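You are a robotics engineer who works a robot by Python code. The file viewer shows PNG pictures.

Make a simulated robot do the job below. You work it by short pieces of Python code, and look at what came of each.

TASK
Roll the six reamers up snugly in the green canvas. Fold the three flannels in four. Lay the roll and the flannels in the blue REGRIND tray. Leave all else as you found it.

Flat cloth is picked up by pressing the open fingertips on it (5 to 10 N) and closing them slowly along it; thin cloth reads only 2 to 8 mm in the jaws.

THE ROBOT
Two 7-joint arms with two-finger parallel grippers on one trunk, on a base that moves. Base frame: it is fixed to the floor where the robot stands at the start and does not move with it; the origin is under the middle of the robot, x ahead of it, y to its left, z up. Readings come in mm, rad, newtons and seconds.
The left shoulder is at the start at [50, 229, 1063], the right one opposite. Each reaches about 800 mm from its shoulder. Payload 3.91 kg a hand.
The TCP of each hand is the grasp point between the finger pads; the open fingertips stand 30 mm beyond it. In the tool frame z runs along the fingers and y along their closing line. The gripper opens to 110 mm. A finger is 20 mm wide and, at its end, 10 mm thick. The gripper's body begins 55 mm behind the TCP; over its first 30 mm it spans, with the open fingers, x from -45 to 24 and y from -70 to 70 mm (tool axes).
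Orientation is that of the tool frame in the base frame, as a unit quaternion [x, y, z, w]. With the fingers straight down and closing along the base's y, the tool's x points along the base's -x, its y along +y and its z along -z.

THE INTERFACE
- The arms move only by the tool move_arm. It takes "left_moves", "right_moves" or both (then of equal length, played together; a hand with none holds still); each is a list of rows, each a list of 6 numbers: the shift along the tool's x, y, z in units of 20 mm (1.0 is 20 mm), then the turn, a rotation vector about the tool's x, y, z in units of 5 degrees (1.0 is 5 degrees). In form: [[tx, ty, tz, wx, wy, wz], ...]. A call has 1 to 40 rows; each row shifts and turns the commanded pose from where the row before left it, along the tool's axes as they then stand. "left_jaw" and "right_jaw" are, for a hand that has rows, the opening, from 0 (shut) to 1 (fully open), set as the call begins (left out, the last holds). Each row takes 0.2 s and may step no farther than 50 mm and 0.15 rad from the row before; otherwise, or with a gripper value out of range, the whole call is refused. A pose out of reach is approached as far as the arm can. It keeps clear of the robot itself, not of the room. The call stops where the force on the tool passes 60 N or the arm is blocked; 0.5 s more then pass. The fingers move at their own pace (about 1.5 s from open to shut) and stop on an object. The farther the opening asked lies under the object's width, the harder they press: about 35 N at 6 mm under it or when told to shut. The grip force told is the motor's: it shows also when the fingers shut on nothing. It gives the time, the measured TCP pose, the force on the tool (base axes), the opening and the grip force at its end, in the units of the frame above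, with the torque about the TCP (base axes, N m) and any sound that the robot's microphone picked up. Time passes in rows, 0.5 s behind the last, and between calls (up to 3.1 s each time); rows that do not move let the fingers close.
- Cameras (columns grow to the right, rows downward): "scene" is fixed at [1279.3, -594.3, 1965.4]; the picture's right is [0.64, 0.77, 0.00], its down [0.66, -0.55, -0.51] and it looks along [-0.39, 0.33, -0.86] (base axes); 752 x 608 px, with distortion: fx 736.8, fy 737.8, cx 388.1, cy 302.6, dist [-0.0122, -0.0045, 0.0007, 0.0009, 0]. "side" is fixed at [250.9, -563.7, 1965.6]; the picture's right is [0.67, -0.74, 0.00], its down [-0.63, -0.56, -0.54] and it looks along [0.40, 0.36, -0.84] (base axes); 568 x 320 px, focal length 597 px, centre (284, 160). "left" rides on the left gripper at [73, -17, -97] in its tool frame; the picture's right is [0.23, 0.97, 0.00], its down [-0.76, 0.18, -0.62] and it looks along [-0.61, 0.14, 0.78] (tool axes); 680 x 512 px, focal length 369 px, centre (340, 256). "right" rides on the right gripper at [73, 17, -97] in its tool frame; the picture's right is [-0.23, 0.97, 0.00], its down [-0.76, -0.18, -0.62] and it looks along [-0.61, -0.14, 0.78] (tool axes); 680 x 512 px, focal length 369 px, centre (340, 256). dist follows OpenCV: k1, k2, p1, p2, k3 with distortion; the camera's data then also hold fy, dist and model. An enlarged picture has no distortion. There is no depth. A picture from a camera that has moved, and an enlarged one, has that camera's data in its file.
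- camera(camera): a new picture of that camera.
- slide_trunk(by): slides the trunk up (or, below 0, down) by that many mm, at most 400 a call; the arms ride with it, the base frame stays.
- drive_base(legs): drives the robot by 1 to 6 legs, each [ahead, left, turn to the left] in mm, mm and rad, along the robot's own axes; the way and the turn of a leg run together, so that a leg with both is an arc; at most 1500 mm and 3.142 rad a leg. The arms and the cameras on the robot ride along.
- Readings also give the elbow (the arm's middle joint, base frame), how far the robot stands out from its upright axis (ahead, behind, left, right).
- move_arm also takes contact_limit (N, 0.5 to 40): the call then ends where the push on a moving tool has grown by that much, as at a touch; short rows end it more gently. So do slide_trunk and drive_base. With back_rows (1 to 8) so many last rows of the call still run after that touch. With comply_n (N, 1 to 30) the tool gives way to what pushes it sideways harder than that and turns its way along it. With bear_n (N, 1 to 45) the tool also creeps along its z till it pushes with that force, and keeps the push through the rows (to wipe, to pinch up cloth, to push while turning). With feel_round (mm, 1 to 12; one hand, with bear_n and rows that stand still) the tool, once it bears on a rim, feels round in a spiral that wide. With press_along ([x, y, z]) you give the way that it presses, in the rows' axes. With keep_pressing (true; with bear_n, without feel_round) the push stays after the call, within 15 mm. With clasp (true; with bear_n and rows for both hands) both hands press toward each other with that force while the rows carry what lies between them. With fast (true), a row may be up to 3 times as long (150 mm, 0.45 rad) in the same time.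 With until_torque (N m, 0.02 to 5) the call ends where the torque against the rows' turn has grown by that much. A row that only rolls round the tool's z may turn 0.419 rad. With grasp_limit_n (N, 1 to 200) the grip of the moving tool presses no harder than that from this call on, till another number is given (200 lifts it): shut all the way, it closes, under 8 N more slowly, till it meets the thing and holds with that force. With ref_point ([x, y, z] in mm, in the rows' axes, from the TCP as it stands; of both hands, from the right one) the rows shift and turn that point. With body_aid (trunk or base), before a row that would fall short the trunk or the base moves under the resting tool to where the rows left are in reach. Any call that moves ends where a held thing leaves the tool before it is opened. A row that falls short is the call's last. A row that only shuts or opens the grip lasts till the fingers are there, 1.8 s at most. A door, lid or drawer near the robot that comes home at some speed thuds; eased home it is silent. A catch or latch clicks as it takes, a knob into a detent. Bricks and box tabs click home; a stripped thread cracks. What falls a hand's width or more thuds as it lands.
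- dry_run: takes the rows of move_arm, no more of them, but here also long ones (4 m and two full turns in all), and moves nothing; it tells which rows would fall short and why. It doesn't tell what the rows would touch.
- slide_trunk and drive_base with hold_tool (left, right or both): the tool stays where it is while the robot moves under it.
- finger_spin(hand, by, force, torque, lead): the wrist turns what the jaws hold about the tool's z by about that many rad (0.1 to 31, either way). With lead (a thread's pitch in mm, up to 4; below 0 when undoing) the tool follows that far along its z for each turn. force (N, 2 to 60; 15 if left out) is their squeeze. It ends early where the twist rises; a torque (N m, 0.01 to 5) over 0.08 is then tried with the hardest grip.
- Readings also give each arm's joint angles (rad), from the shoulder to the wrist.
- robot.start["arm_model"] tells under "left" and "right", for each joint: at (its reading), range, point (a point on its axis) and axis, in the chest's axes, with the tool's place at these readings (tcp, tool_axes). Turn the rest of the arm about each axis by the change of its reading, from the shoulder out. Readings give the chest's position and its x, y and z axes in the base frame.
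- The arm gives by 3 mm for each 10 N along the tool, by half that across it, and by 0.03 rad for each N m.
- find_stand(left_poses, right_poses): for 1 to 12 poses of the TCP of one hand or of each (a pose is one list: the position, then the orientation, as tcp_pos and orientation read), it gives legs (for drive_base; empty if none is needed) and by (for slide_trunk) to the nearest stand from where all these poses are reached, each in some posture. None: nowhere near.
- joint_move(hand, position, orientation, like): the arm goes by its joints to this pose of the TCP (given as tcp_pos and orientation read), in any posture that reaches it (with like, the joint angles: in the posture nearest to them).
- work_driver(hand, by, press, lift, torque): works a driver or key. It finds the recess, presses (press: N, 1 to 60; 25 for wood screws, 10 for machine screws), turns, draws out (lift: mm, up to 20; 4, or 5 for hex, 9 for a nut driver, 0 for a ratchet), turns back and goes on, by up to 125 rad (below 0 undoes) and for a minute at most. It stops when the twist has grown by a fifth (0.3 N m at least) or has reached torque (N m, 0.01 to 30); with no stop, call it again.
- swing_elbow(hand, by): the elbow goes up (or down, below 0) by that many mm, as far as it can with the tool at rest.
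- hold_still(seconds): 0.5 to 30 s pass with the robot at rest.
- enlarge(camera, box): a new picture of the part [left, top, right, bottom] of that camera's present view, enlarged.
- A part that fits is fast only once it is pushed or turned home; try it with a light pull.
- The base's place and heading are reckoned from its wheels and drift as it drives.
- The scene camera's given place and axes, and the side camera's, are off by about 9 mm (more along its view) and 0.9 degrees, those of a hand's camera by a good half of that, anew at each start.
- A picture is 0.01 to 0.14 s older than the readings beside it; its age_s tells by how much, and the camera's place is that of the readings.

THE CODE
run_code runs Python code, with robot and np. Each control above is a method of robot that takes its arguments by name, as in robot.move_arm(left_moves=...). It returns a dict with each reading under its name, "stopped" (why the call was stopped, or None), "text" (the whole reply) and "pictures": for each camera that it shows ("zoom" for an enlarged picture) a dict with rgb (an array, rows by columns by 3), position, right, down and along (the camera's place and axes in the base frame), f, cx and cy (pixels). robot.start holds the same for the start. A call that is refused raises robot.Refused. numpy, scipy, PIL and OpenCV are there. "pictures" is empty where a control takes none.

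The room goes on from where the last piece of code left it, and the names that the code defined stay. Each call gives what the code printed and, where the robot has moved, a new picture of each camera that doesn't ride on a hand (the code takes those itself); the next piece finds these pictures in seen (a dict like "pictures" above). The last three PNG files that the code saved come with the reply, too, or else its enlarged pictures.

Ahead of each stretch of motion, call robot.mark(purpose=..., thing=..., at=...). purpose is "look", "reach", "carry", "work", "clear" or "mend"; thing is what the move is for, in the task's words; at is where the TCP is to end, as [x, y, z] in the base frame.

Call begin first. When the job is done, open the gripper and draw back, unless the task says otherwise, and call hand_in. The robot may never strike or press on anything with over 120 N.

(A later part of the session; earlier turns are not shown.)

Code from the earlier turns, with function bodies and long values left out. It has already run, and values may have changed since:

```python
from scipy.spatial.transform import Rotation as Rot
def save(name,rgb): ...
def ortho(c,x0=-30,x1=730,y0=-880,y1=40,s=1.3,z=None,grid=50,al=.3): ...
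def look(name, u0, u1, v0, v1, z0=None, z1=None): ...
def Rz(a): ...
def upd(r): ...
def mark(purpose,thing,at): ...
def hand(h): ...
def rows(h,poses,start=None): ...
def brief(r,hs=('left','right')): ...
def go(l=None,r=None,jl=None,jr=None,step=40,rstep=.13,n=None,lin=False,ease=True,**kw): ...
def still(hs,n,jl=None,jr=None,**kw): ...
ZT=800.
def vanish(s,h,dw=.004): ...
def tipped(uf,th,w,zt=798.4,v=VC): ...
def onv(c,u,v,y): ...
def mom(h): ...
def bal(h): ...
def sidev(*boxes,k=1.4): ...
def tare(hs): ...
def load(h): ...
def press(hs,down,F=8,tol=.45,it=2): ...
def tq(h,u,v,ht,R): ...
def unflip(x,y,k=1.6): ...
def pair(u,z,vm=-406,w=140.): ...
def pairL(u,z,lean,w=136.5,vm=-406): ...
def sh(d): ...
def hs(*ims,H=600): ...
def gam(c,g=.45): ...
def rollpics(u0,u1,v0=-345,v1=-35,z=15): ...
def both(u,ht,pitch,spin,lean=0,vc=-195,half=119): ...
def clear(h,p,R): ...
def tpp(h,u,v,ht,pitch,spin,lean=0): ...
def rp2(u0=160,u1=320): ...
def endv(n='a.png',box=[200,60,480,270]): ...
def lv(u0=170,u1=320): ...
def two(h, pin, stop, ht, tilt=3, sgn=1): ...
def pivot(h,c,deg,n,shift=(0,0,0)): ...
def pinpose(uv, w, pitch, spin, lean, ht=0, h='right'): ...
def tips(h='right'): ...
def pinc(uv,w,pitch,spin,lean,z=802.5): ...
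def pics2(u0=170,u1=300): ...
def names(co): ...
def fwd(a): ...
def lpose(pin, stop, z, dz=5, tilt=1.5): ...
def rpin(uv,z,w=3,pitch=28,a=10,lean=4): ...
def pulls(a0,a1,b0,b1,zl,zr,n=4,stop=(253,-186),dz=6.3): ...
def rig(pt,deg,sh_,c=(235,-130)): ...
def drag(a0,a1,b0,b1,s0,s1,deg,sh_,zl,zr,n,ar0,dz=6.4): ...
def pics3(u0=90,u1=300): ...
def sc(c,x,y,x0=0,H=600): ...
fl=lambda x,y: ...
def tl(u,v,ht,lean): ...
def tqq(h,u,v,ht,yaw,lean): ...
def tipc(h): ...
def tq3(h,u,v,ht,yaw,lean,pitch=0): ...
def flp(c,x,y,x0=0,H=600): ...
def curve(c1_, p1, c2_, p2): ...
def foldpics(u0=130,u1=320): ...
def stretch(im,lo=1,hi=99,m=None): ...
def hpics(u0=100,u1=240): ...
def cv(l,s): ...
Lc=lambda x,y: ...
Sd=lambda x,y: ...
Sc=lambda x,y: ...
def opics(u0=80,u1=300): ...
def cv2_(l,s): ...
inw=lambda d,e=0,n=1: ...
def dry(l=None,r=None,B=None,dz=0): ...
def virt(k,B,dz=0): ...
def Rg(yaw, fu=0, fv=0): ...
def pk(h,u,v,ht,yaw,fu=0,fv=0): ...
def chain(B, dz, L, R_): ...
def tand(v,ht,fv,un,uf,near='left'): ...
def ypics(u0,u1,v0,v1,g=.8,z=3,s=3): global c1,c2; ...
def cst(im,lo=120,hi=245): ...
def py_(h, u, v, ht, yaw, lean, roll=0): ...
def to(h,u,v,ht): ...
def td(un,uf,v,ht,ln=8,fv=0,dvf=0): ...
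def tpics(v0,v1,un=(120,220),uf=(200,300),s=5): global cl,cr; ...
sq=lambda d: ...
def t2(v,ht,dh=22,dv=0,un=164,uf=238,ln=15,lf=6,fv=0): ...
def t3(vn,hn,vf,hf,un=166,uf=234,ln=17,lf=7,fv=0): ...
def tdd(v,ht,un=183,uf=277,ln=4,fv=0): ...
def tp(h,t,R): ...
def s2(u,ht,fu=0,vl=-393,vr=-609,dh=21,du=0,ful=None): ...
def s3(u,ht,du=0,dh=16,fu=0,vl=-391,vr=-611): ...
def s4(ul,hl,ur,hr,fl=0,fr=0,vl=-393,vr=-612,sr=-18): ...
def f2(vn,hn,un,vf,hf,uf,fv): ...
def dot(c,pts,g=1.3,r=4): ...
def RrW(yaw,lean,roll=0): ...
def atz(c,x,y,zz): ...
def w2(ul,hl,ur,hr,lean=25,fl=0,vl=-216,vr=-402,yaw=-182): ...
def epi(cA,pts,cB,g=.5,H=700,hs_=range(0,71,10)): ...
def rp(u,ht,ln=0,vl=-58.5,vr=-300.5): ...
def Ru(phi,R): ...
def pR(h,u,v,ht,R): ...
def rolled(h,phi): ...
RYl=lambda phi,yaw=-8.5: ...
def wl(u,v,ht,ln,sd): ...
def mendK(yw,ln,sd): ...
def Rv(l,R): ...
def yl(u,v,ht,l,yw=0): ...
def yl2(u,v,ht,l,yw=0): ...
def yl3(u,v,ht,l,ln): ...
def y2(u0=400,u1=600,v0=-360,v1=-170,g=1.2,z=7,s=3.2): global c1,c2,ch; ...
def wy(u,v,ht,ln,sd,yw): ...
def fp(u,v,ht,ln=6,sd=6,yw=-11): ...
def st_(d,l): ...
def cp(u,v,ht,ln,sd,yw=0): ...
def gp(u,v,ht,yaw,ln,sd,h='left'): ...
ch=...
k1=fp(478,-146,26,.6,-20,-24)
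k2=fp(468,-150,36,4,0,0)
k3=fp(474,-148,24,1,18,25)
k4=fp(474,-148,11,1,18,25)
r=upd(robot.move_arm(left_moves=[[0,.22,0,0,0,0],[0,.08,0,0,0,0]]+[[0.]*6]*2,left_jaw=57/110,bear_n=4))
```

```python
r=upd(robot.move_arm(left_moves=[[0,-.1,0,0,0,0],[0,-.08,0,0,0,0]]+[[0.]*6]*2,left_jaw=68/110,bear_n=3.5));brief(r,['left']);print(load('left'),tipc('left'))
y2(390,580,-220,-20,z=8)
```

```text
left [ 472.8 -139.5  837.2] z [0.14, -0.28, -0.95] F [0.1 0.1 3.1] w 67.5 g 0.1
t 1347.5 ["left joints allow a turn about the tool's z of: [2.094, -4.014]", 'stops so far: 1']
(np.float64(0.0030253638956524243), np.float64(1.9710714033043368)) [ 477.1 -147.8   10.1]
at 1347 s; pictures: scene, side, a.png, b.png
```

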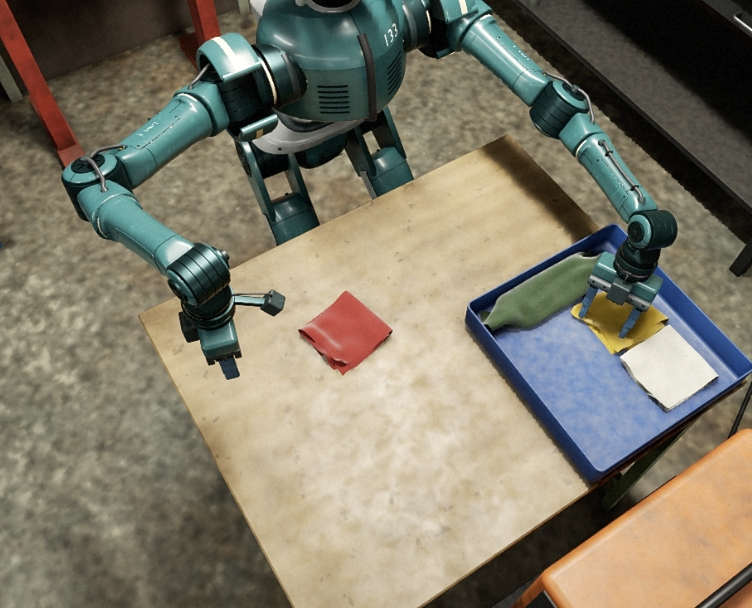

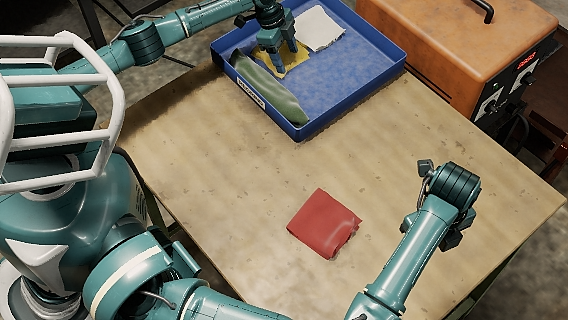

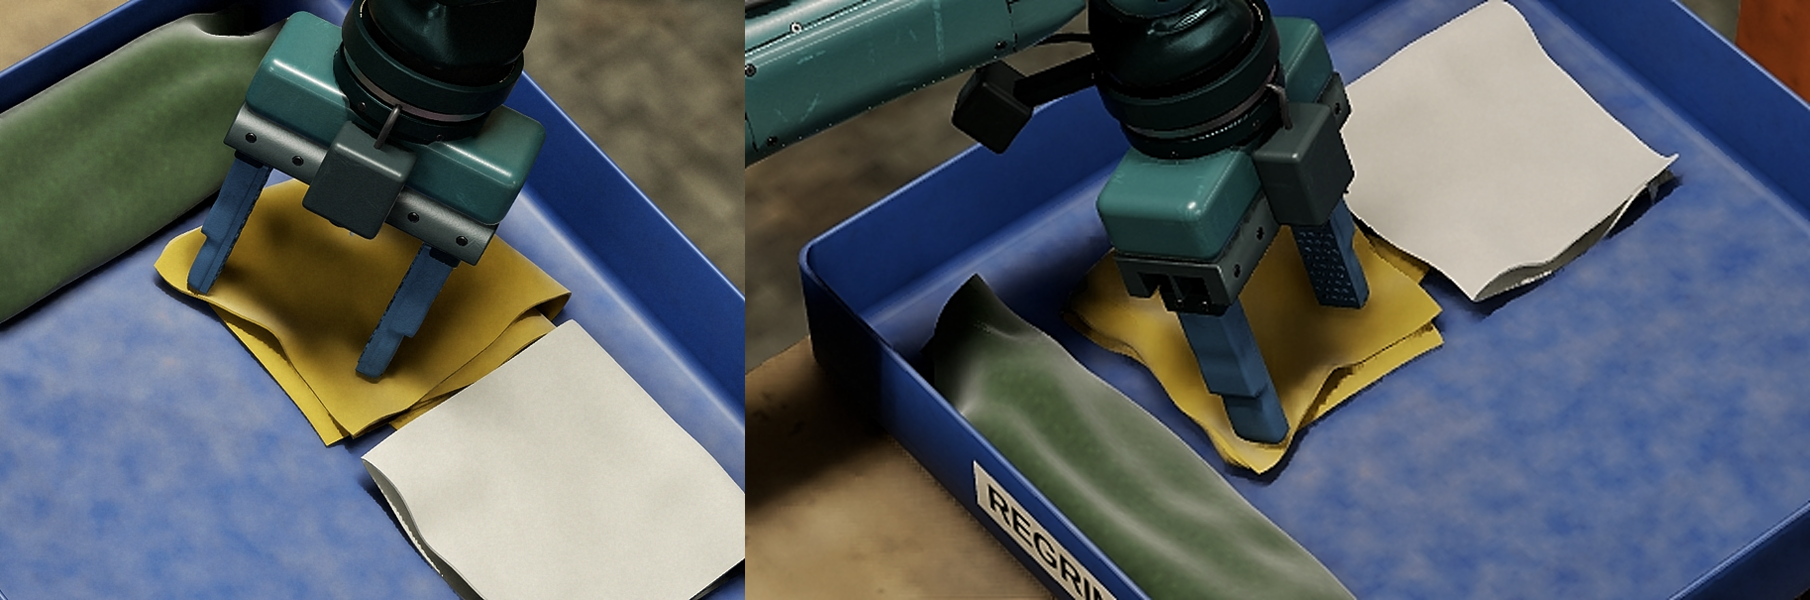

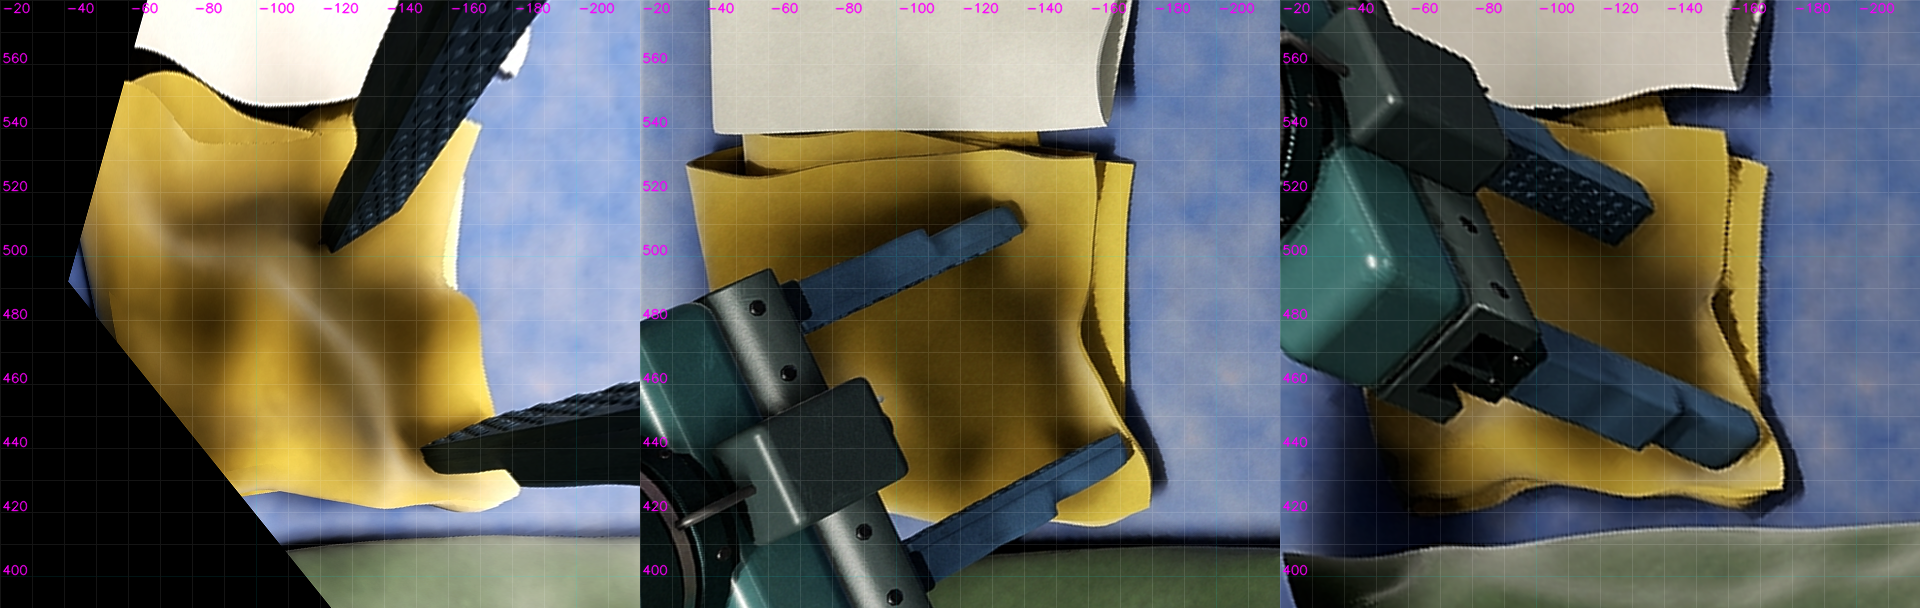

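```python
K=[fp(475,-146,30,1,18,25),fp(440,-190,110,3,10,5)]
o=go(l=K,dry=True,step=25)
if 'every row' in o['text']:
    mark('clear','yellow flannel',K[-1][0])
    r=go(l=K,step=[14,30]);print(tipc('left'))
    y2(390,580,-220,-20,z=8)
    z1=look('scene',405,550,-190,-30,ZT,ZT+20);z2=look('side',405,550,-190,-30,ZT,ZT+20);save('c.png',hs(gam(z1,.7),gam(z2,.7),H=640))
```

```text
6 rows: every row is in reach
left [ 437.3 -185.9  938.6] z [0.07, -0.16, -0.98] F [-0.1  0.3  0.8] w 67.8 g 0.0
t 1349.0 ["left joints allow a turn about the tool's z of: [1.92, -4.014]", 'stops so far: 1']
[ 439.4 -190.8  110.5]
at 1349 s; pictures: scene, side, a.png, b.png, c.png
```

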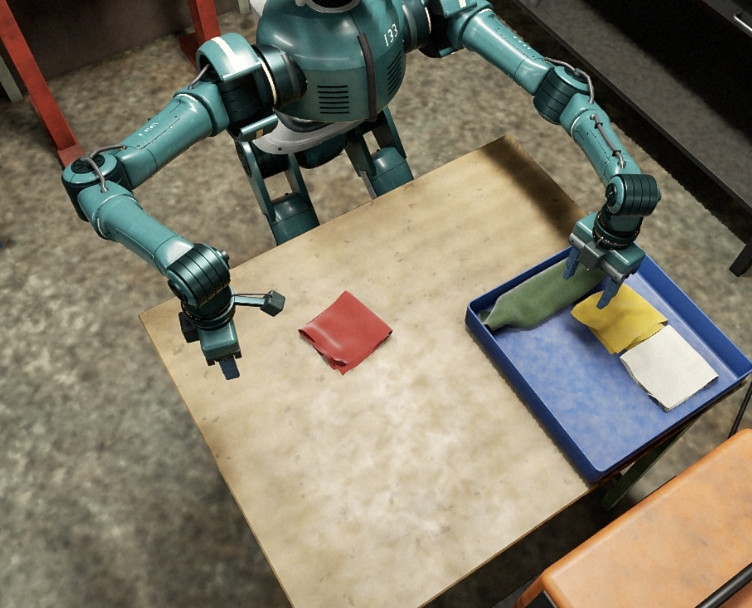

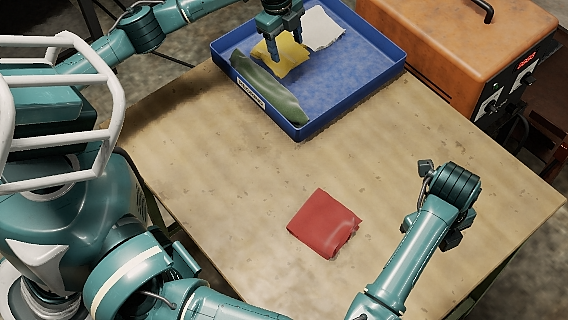

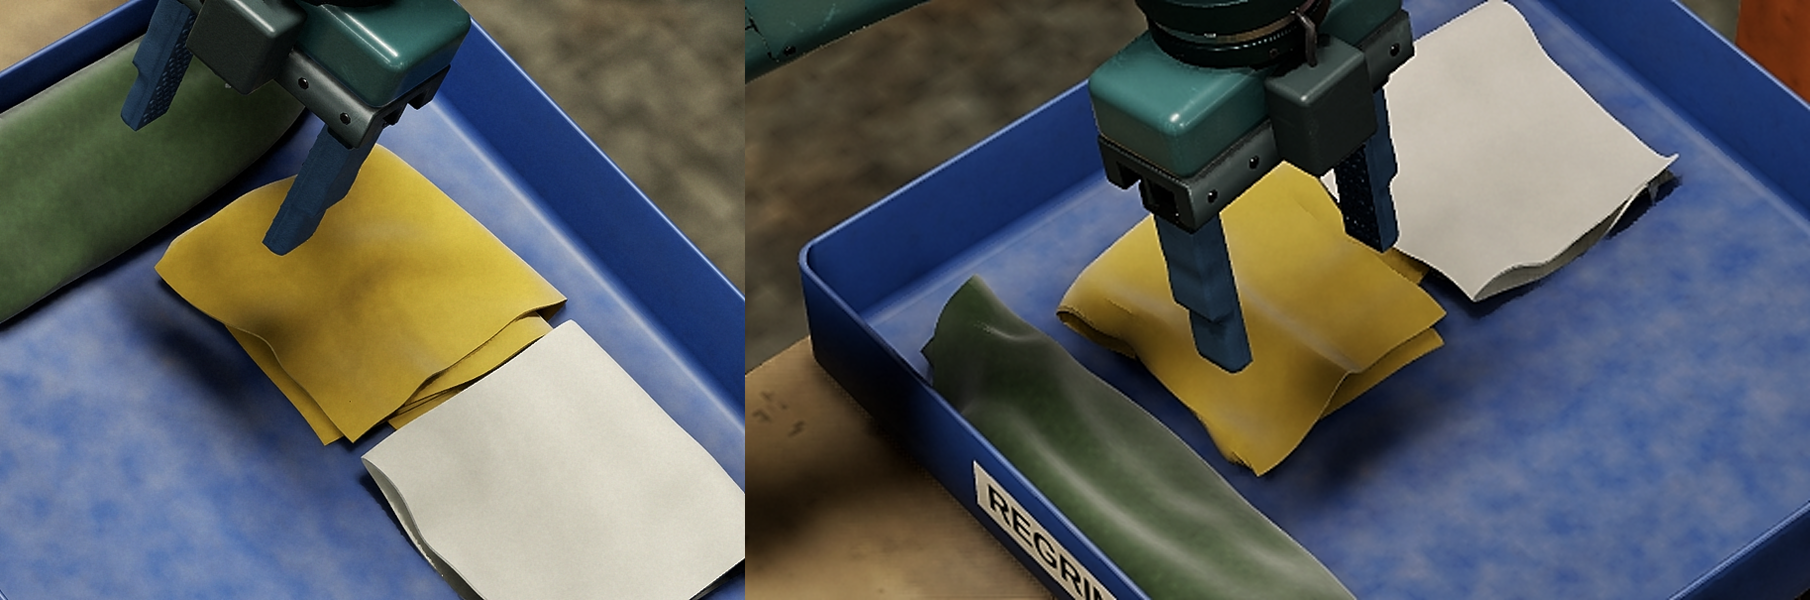

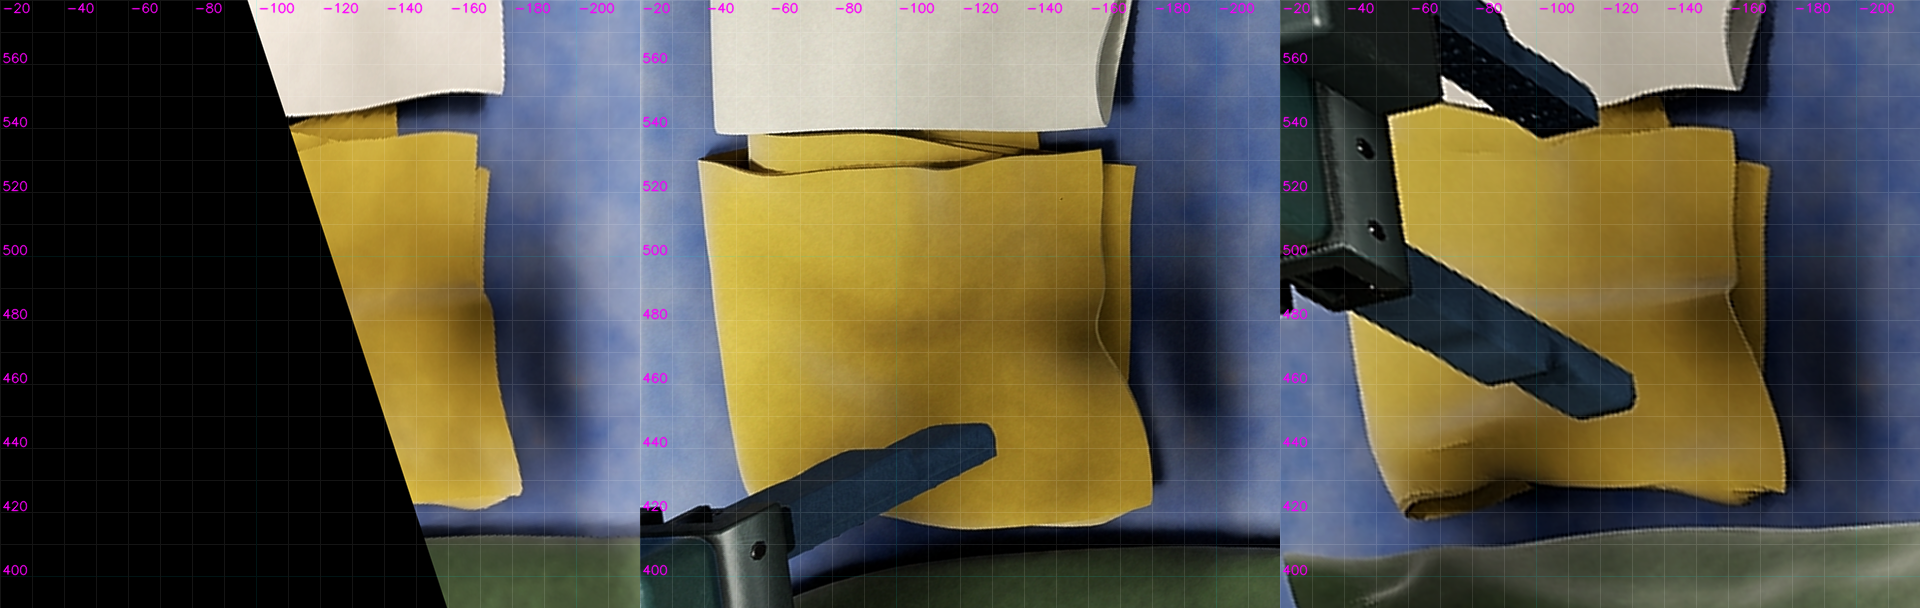

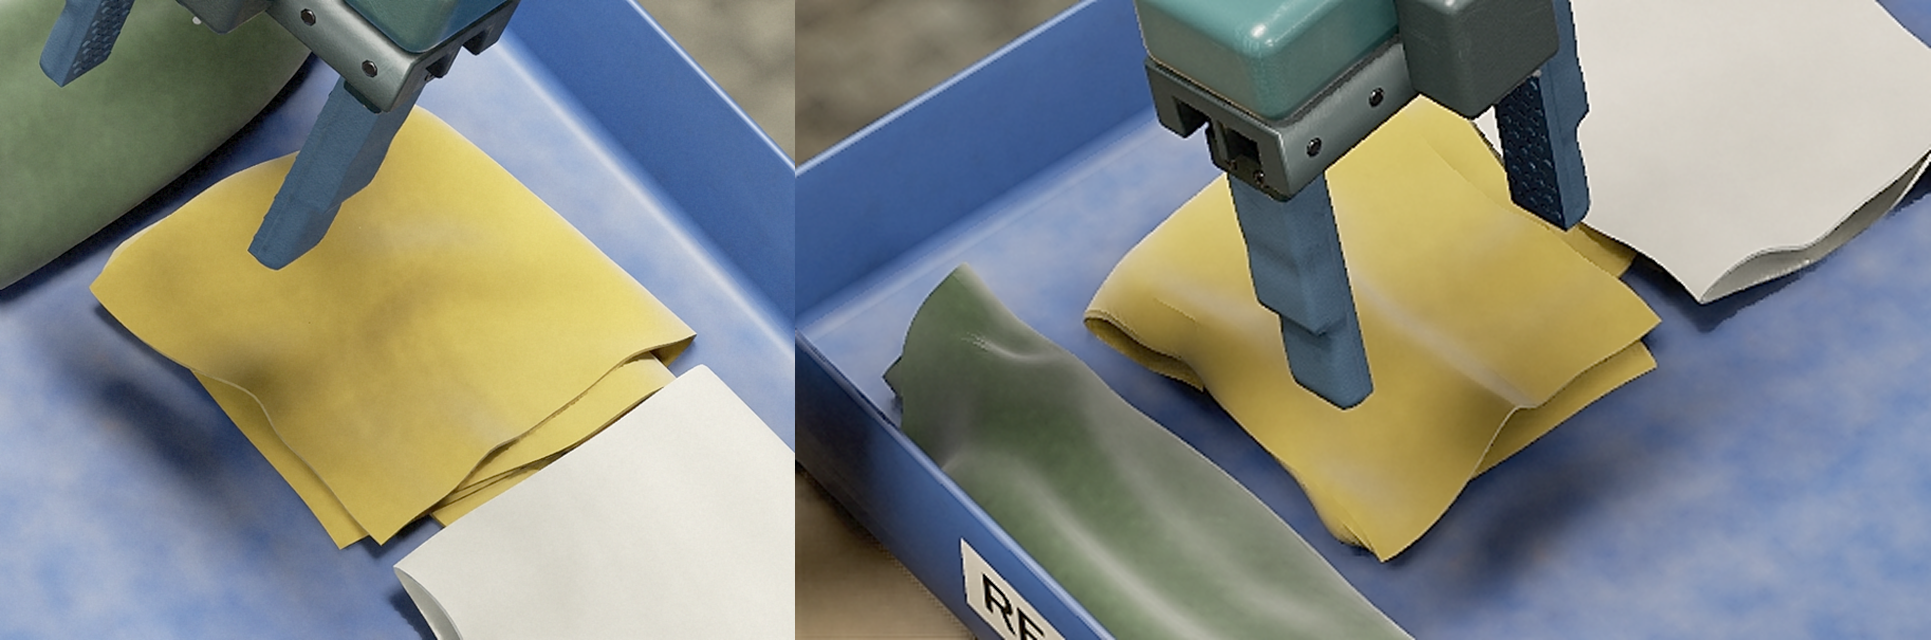

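```python
c1=look('scene',150,320,-635,-465,ZT,ZT+25);c2=look('side',150,320,-635,-465,ZT,ZT+25)
save('a.png',hs(gam(c1,.55),gam(c2,.55),H=640))
save('b.png',np.hstack([gam({'rgb':ortho(c,140,330,-640,-450,4.5,ZT+6,10,.12)},.6) for c in(c1,c2)]))
```

```text
at 1349 s; pictures: a.png, b.png
```

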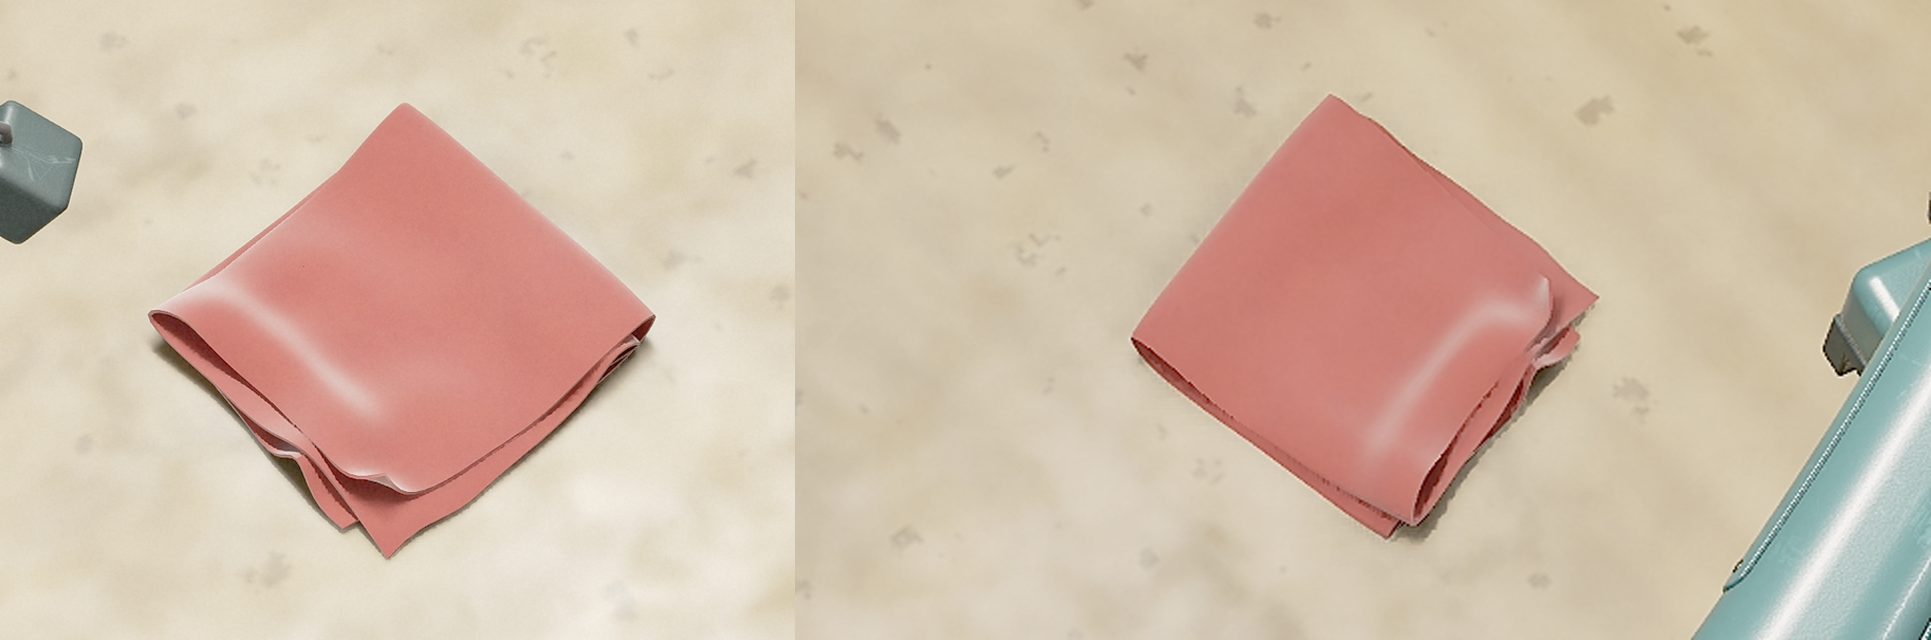

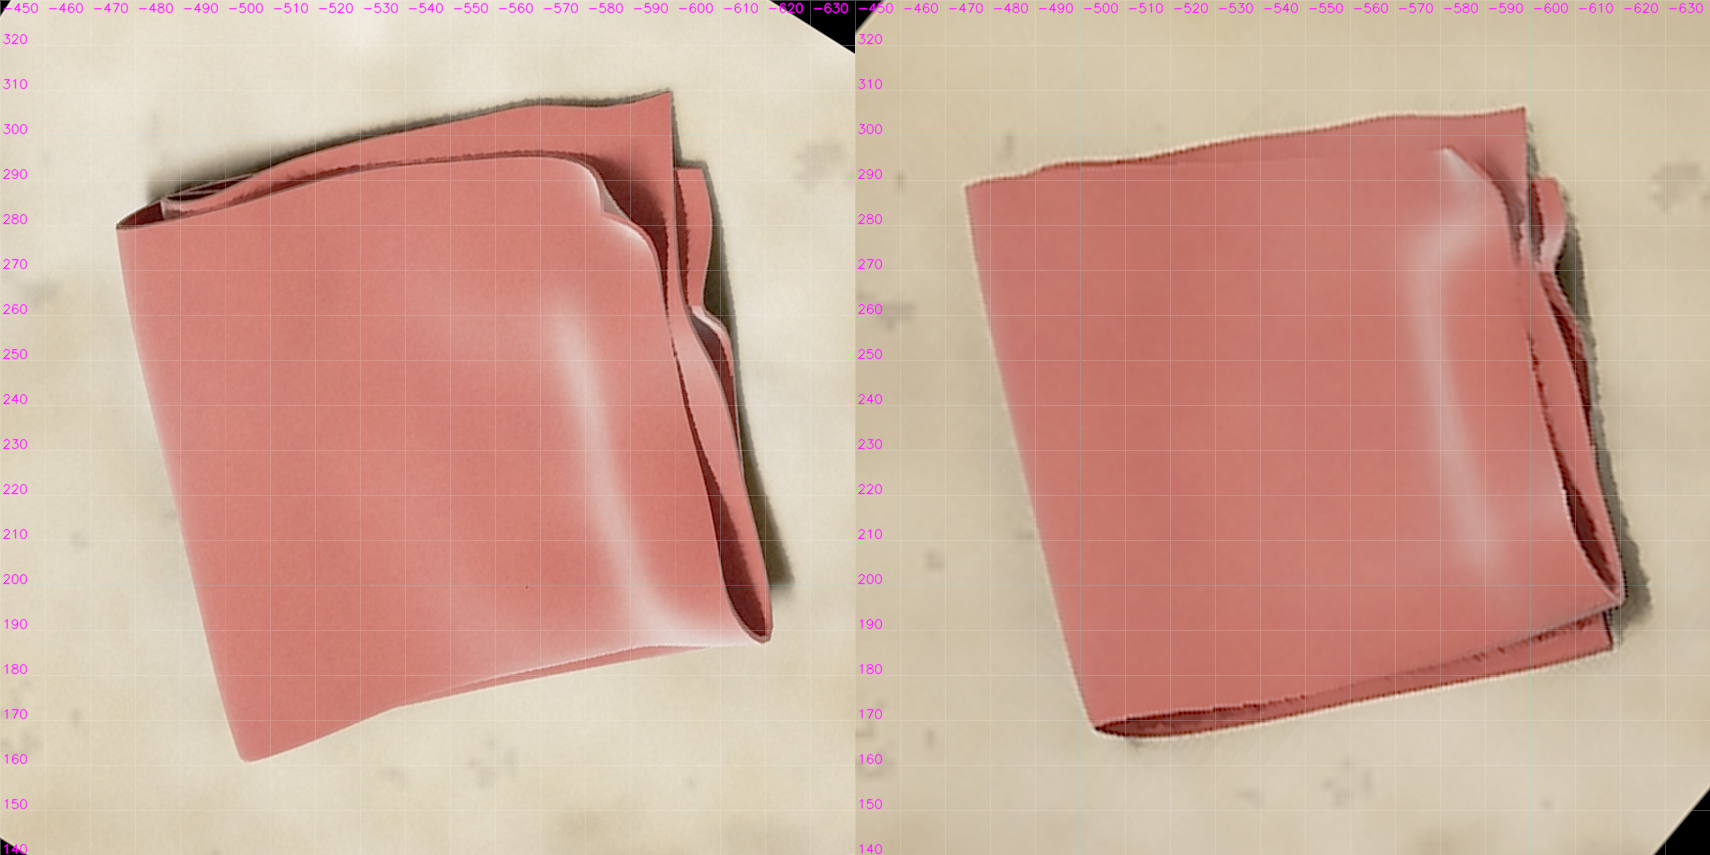

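```python
def rp(u,v,ht,ln=5,sd=5,yw=12.5): return pR('left',u,v,ht,Rz(np.radians(yw))@Ru(sd,Rg(-180,-ln,0)))
K=[gp(330,-370,120,-128,4,6),rp(232,-500,45)]
o=go(l=K+[rp(228,-503.7,3),rp(231.5,-519,0)],dry=True,step=45)
if 'every row' in o['text']:
    mark('reach','red flannel',rp(228,-503.7,3)[0])
    r=go(l=K,step=45,jl=34);print(tipc('left'))
    y2(140,330,-640,-450,g=.7,z=8)
```

```text
15 rows: every row is in reach
left [ 229.3 -498.4  876.3] z [0.1, -0.07, -0.99] F [-0.1  0.4  1. ] w 33.9 g 0.1
t 1351.9 ["left joints allow a turn about the tool's z of: [1.396, -3.665]", 'stops so far: 1']
[ 232.4 -500.4   47.9]
at 1352 s; pictures: scene, side, a.png, b.png
```

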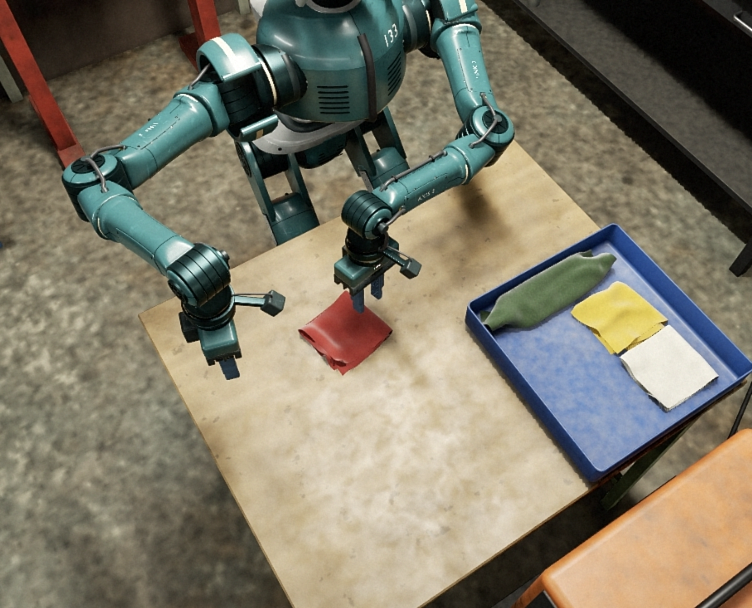

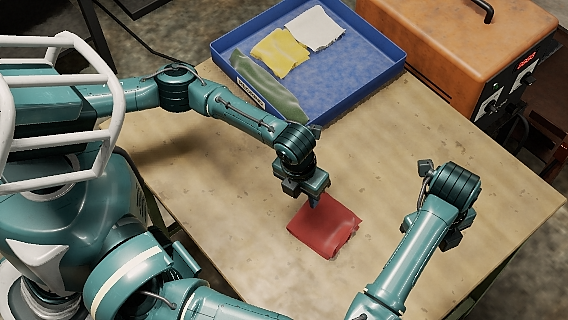

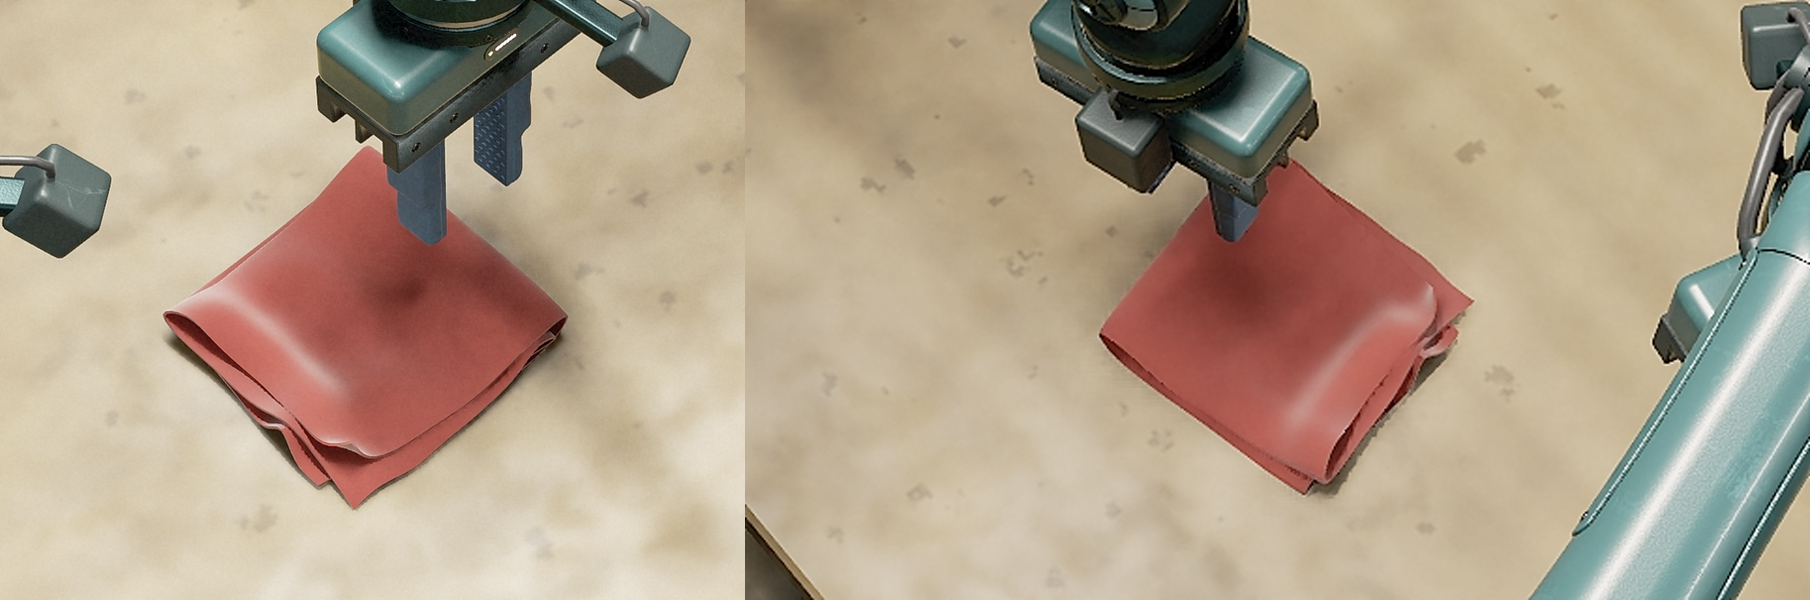

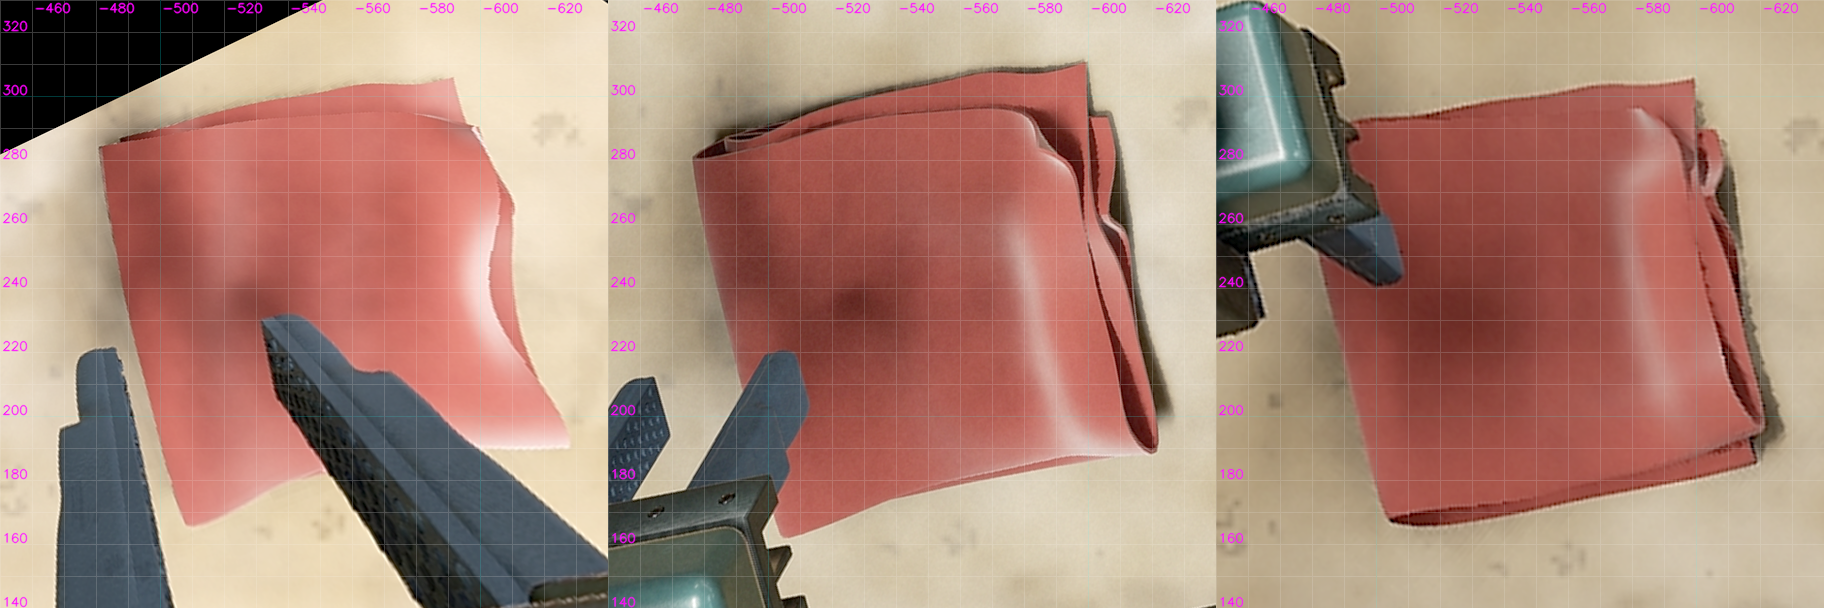

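```python
k=rp(229,-505.5,5,4,5)
mark('reach','red flannel',k[0])
tare(['left'])
r=go(l=[k],step=16)
r=still(['left'],6,bear_n=6)
print(tipc('left'),load('left'))
y2(140,330,-640,-450,g=.7,z=8)
```

```text
left [ 226.6 -503.   834.2] z [0.09, -0.07, -0.99] F [0.1 0.3 1.1] w 33.9 g 0.0
t 1353.1 ["left joints allow a turn about the tool's z of: [1.396, -3.316]", 'stops so far: 1']
left [ 226.4 -503.4  829.3] z [0.09, -0.07, -0.99] F [-2.   1.6  5.5] w 33.9 g 0.1
t 1354.6 ["left joints allow a turn about the tool's z of: [1.396, -2.967]", 'stops so far: 1']
[ 229.  -505.6    0.9] (np.float64(0.15920370708713855), np.float64(4.722975764234931))
at 1355 s; pictures: scene, side, a.png, b.png
```

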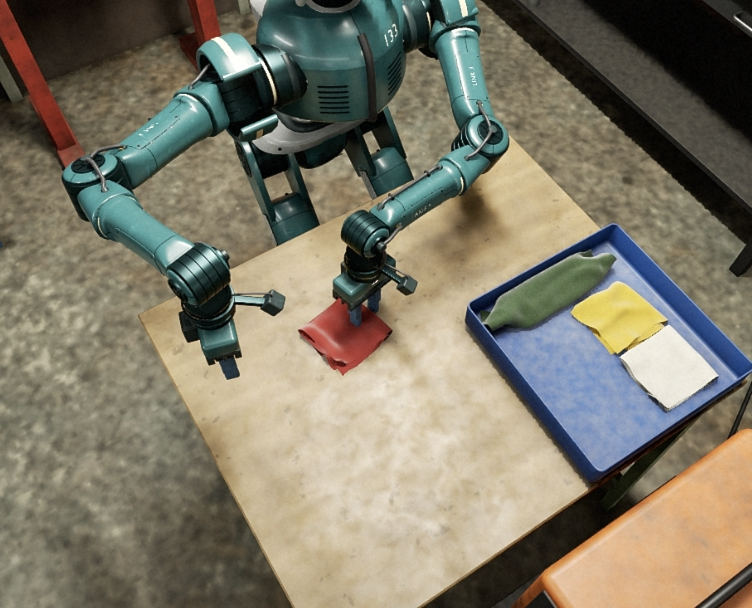

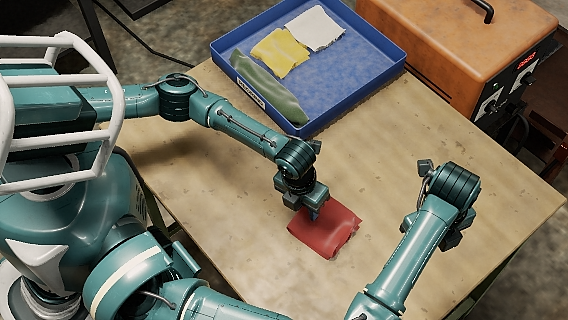

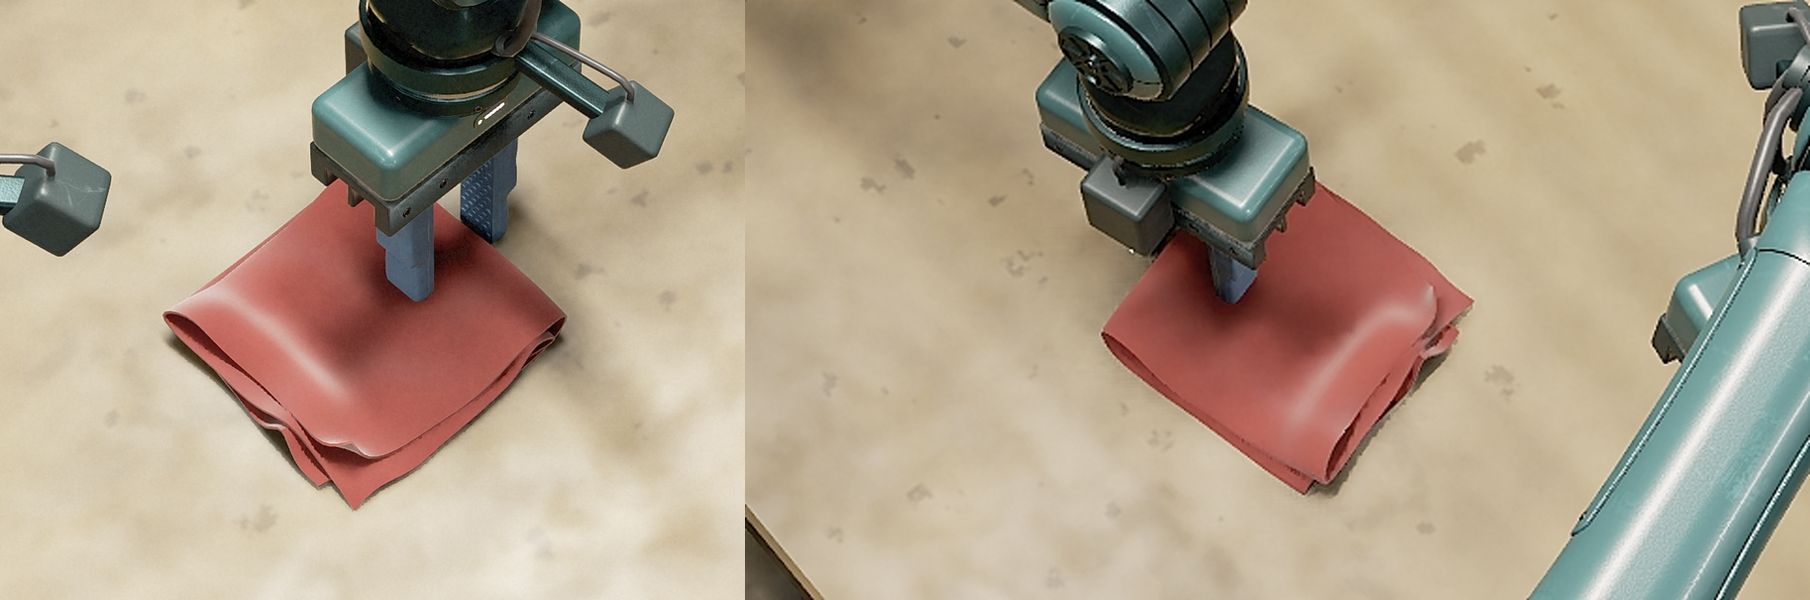

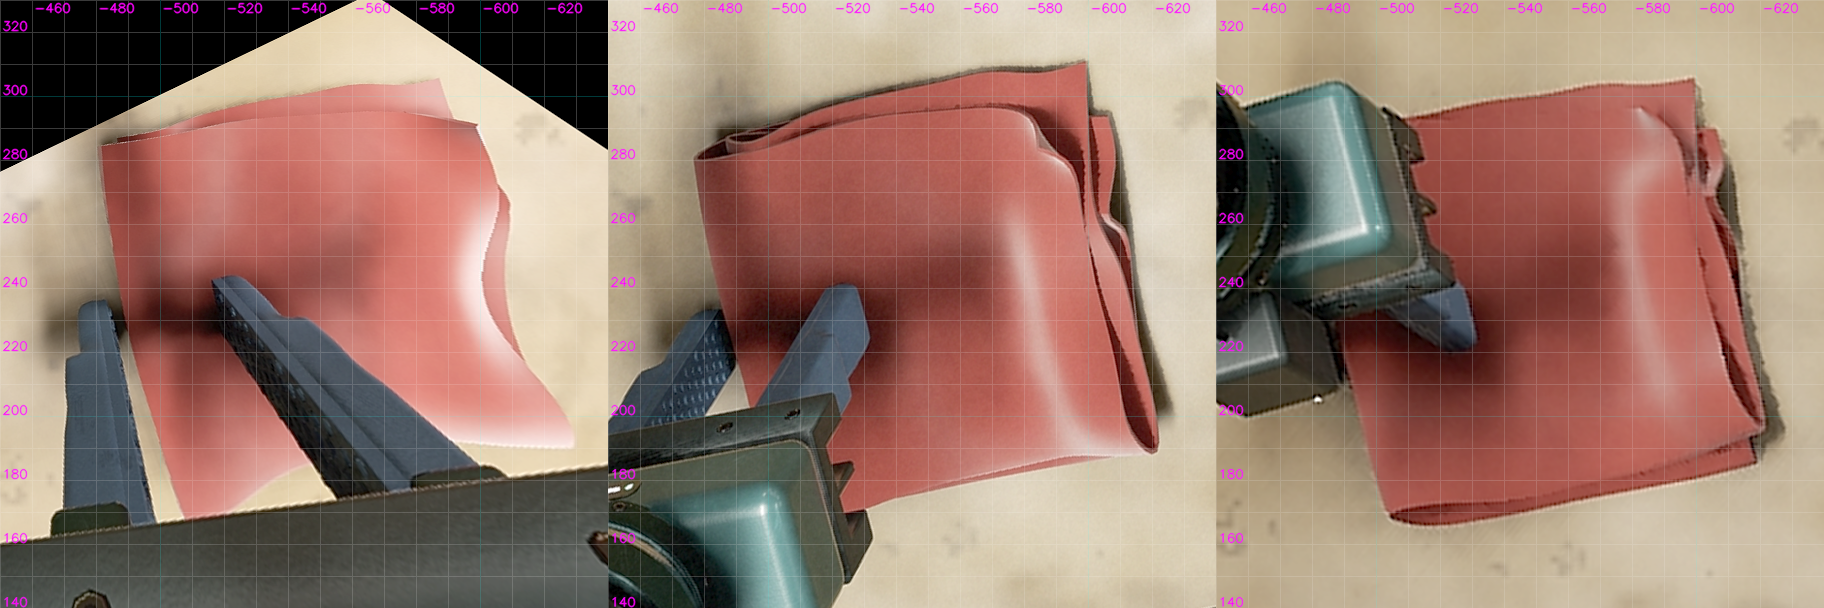

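```python
p,R=hand('left');t=p+R@[0,0,30]
R2=R@Rot.from_rotvec([np.radians(2.2),0,0]).as_matrix()
print(R[:,1],R2[:,1]*10)
rw=rows('left',[(t-R2@[0,0,30],R2)])+[[0.]*6]*3
if R2[2,1]<R[2,1]:
    r=upd(robot.move_arm(left_moves=rw,bear_n=6));brief(r,['left']);print(load('left'),tipc('left'))
```

```text
[ 0.2 -1.   0.1] [ 2.2 -9.7  0.5]
left [ 226.8 -504.   828.9] z [0.08, -0.05, -1.0] F [-0.6  1.3  5.1] w 33.6 g 0.0
t 1355.6 ["left joints allow a turn about the tool's z of: [1.396, -2.793]", 'stops so far: 1']
(np.float64(-0.06827146471325339), np.float64(4.158149163003778)) [ 229.1 -505.4    0.4]
at 1356 s; pictures: scene, side
```

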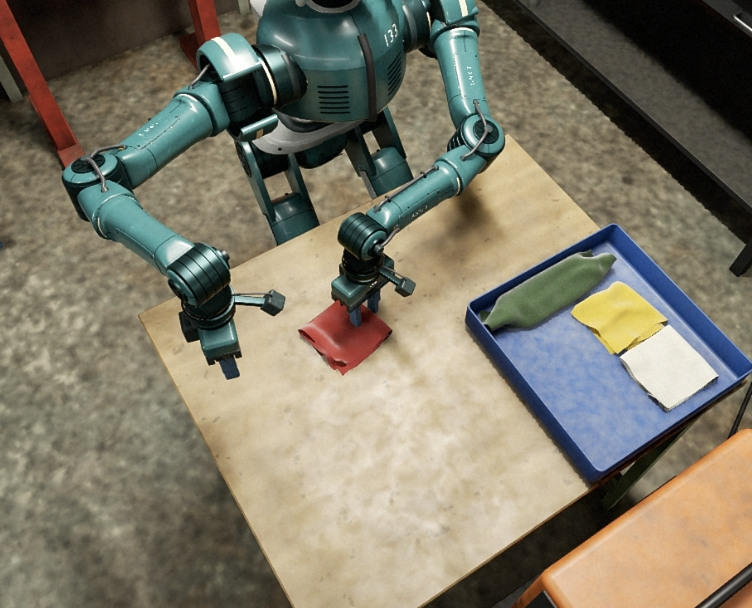

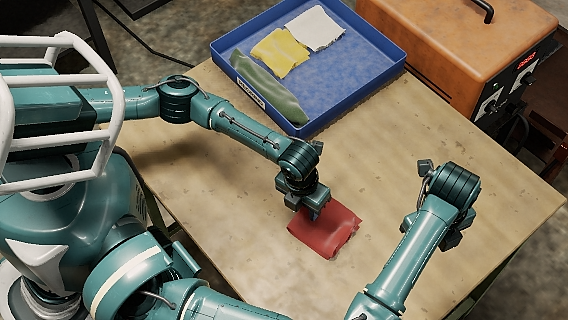

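```python
p,R=hand('left');t=p+R@[0,0,30]
a=np.array([R[0,1],R[1,1],0]);a/=np.linalg.norm(a)
def st_(d,l):
    R2=R@Rot.from_rotvec([-np.radians(l),0,0]).as_matrix()
    return (t+a*d-R2@[0,0,30],R2)
P=[st_(9.5,1.8),st_(14.5,3)];print(P[-1][1][:,1]*10)
rw=rows('left',P)+[[0.]*6]*4
o=robot.dry_run(left_moves=rw);print(o['text'])
if 'every row' in o['text']:
    mark('reach','red flannel',P[-1][0])
    r=upd(robot.move_arm(left_moves=rw,left_jaw=0,bear_n=6));brief(r,['left']);print(load('left'),tipc('left'))
    y2(140,330,-640,-450,g=.7,z=8)
```

```text
[ 2.2 -9.7  1.1]
every row is in reach
left [ 230.5 -516.8  829.1] z [0.09, -0.08, -0.99] F [-0.4  1.9  5.3] w 3.3 g 35.2
t 1357.0 ["left joints allow a turn about the tool's z of: [1.396, -2.618]", 'stops so far: 1']
(np.float64(-0.07220291927711195), np.float64(4.420807122104541)) [ 233.2 -519.3    0.7]
at 1357 s; pictures: scene, side, a.png, b.png
```

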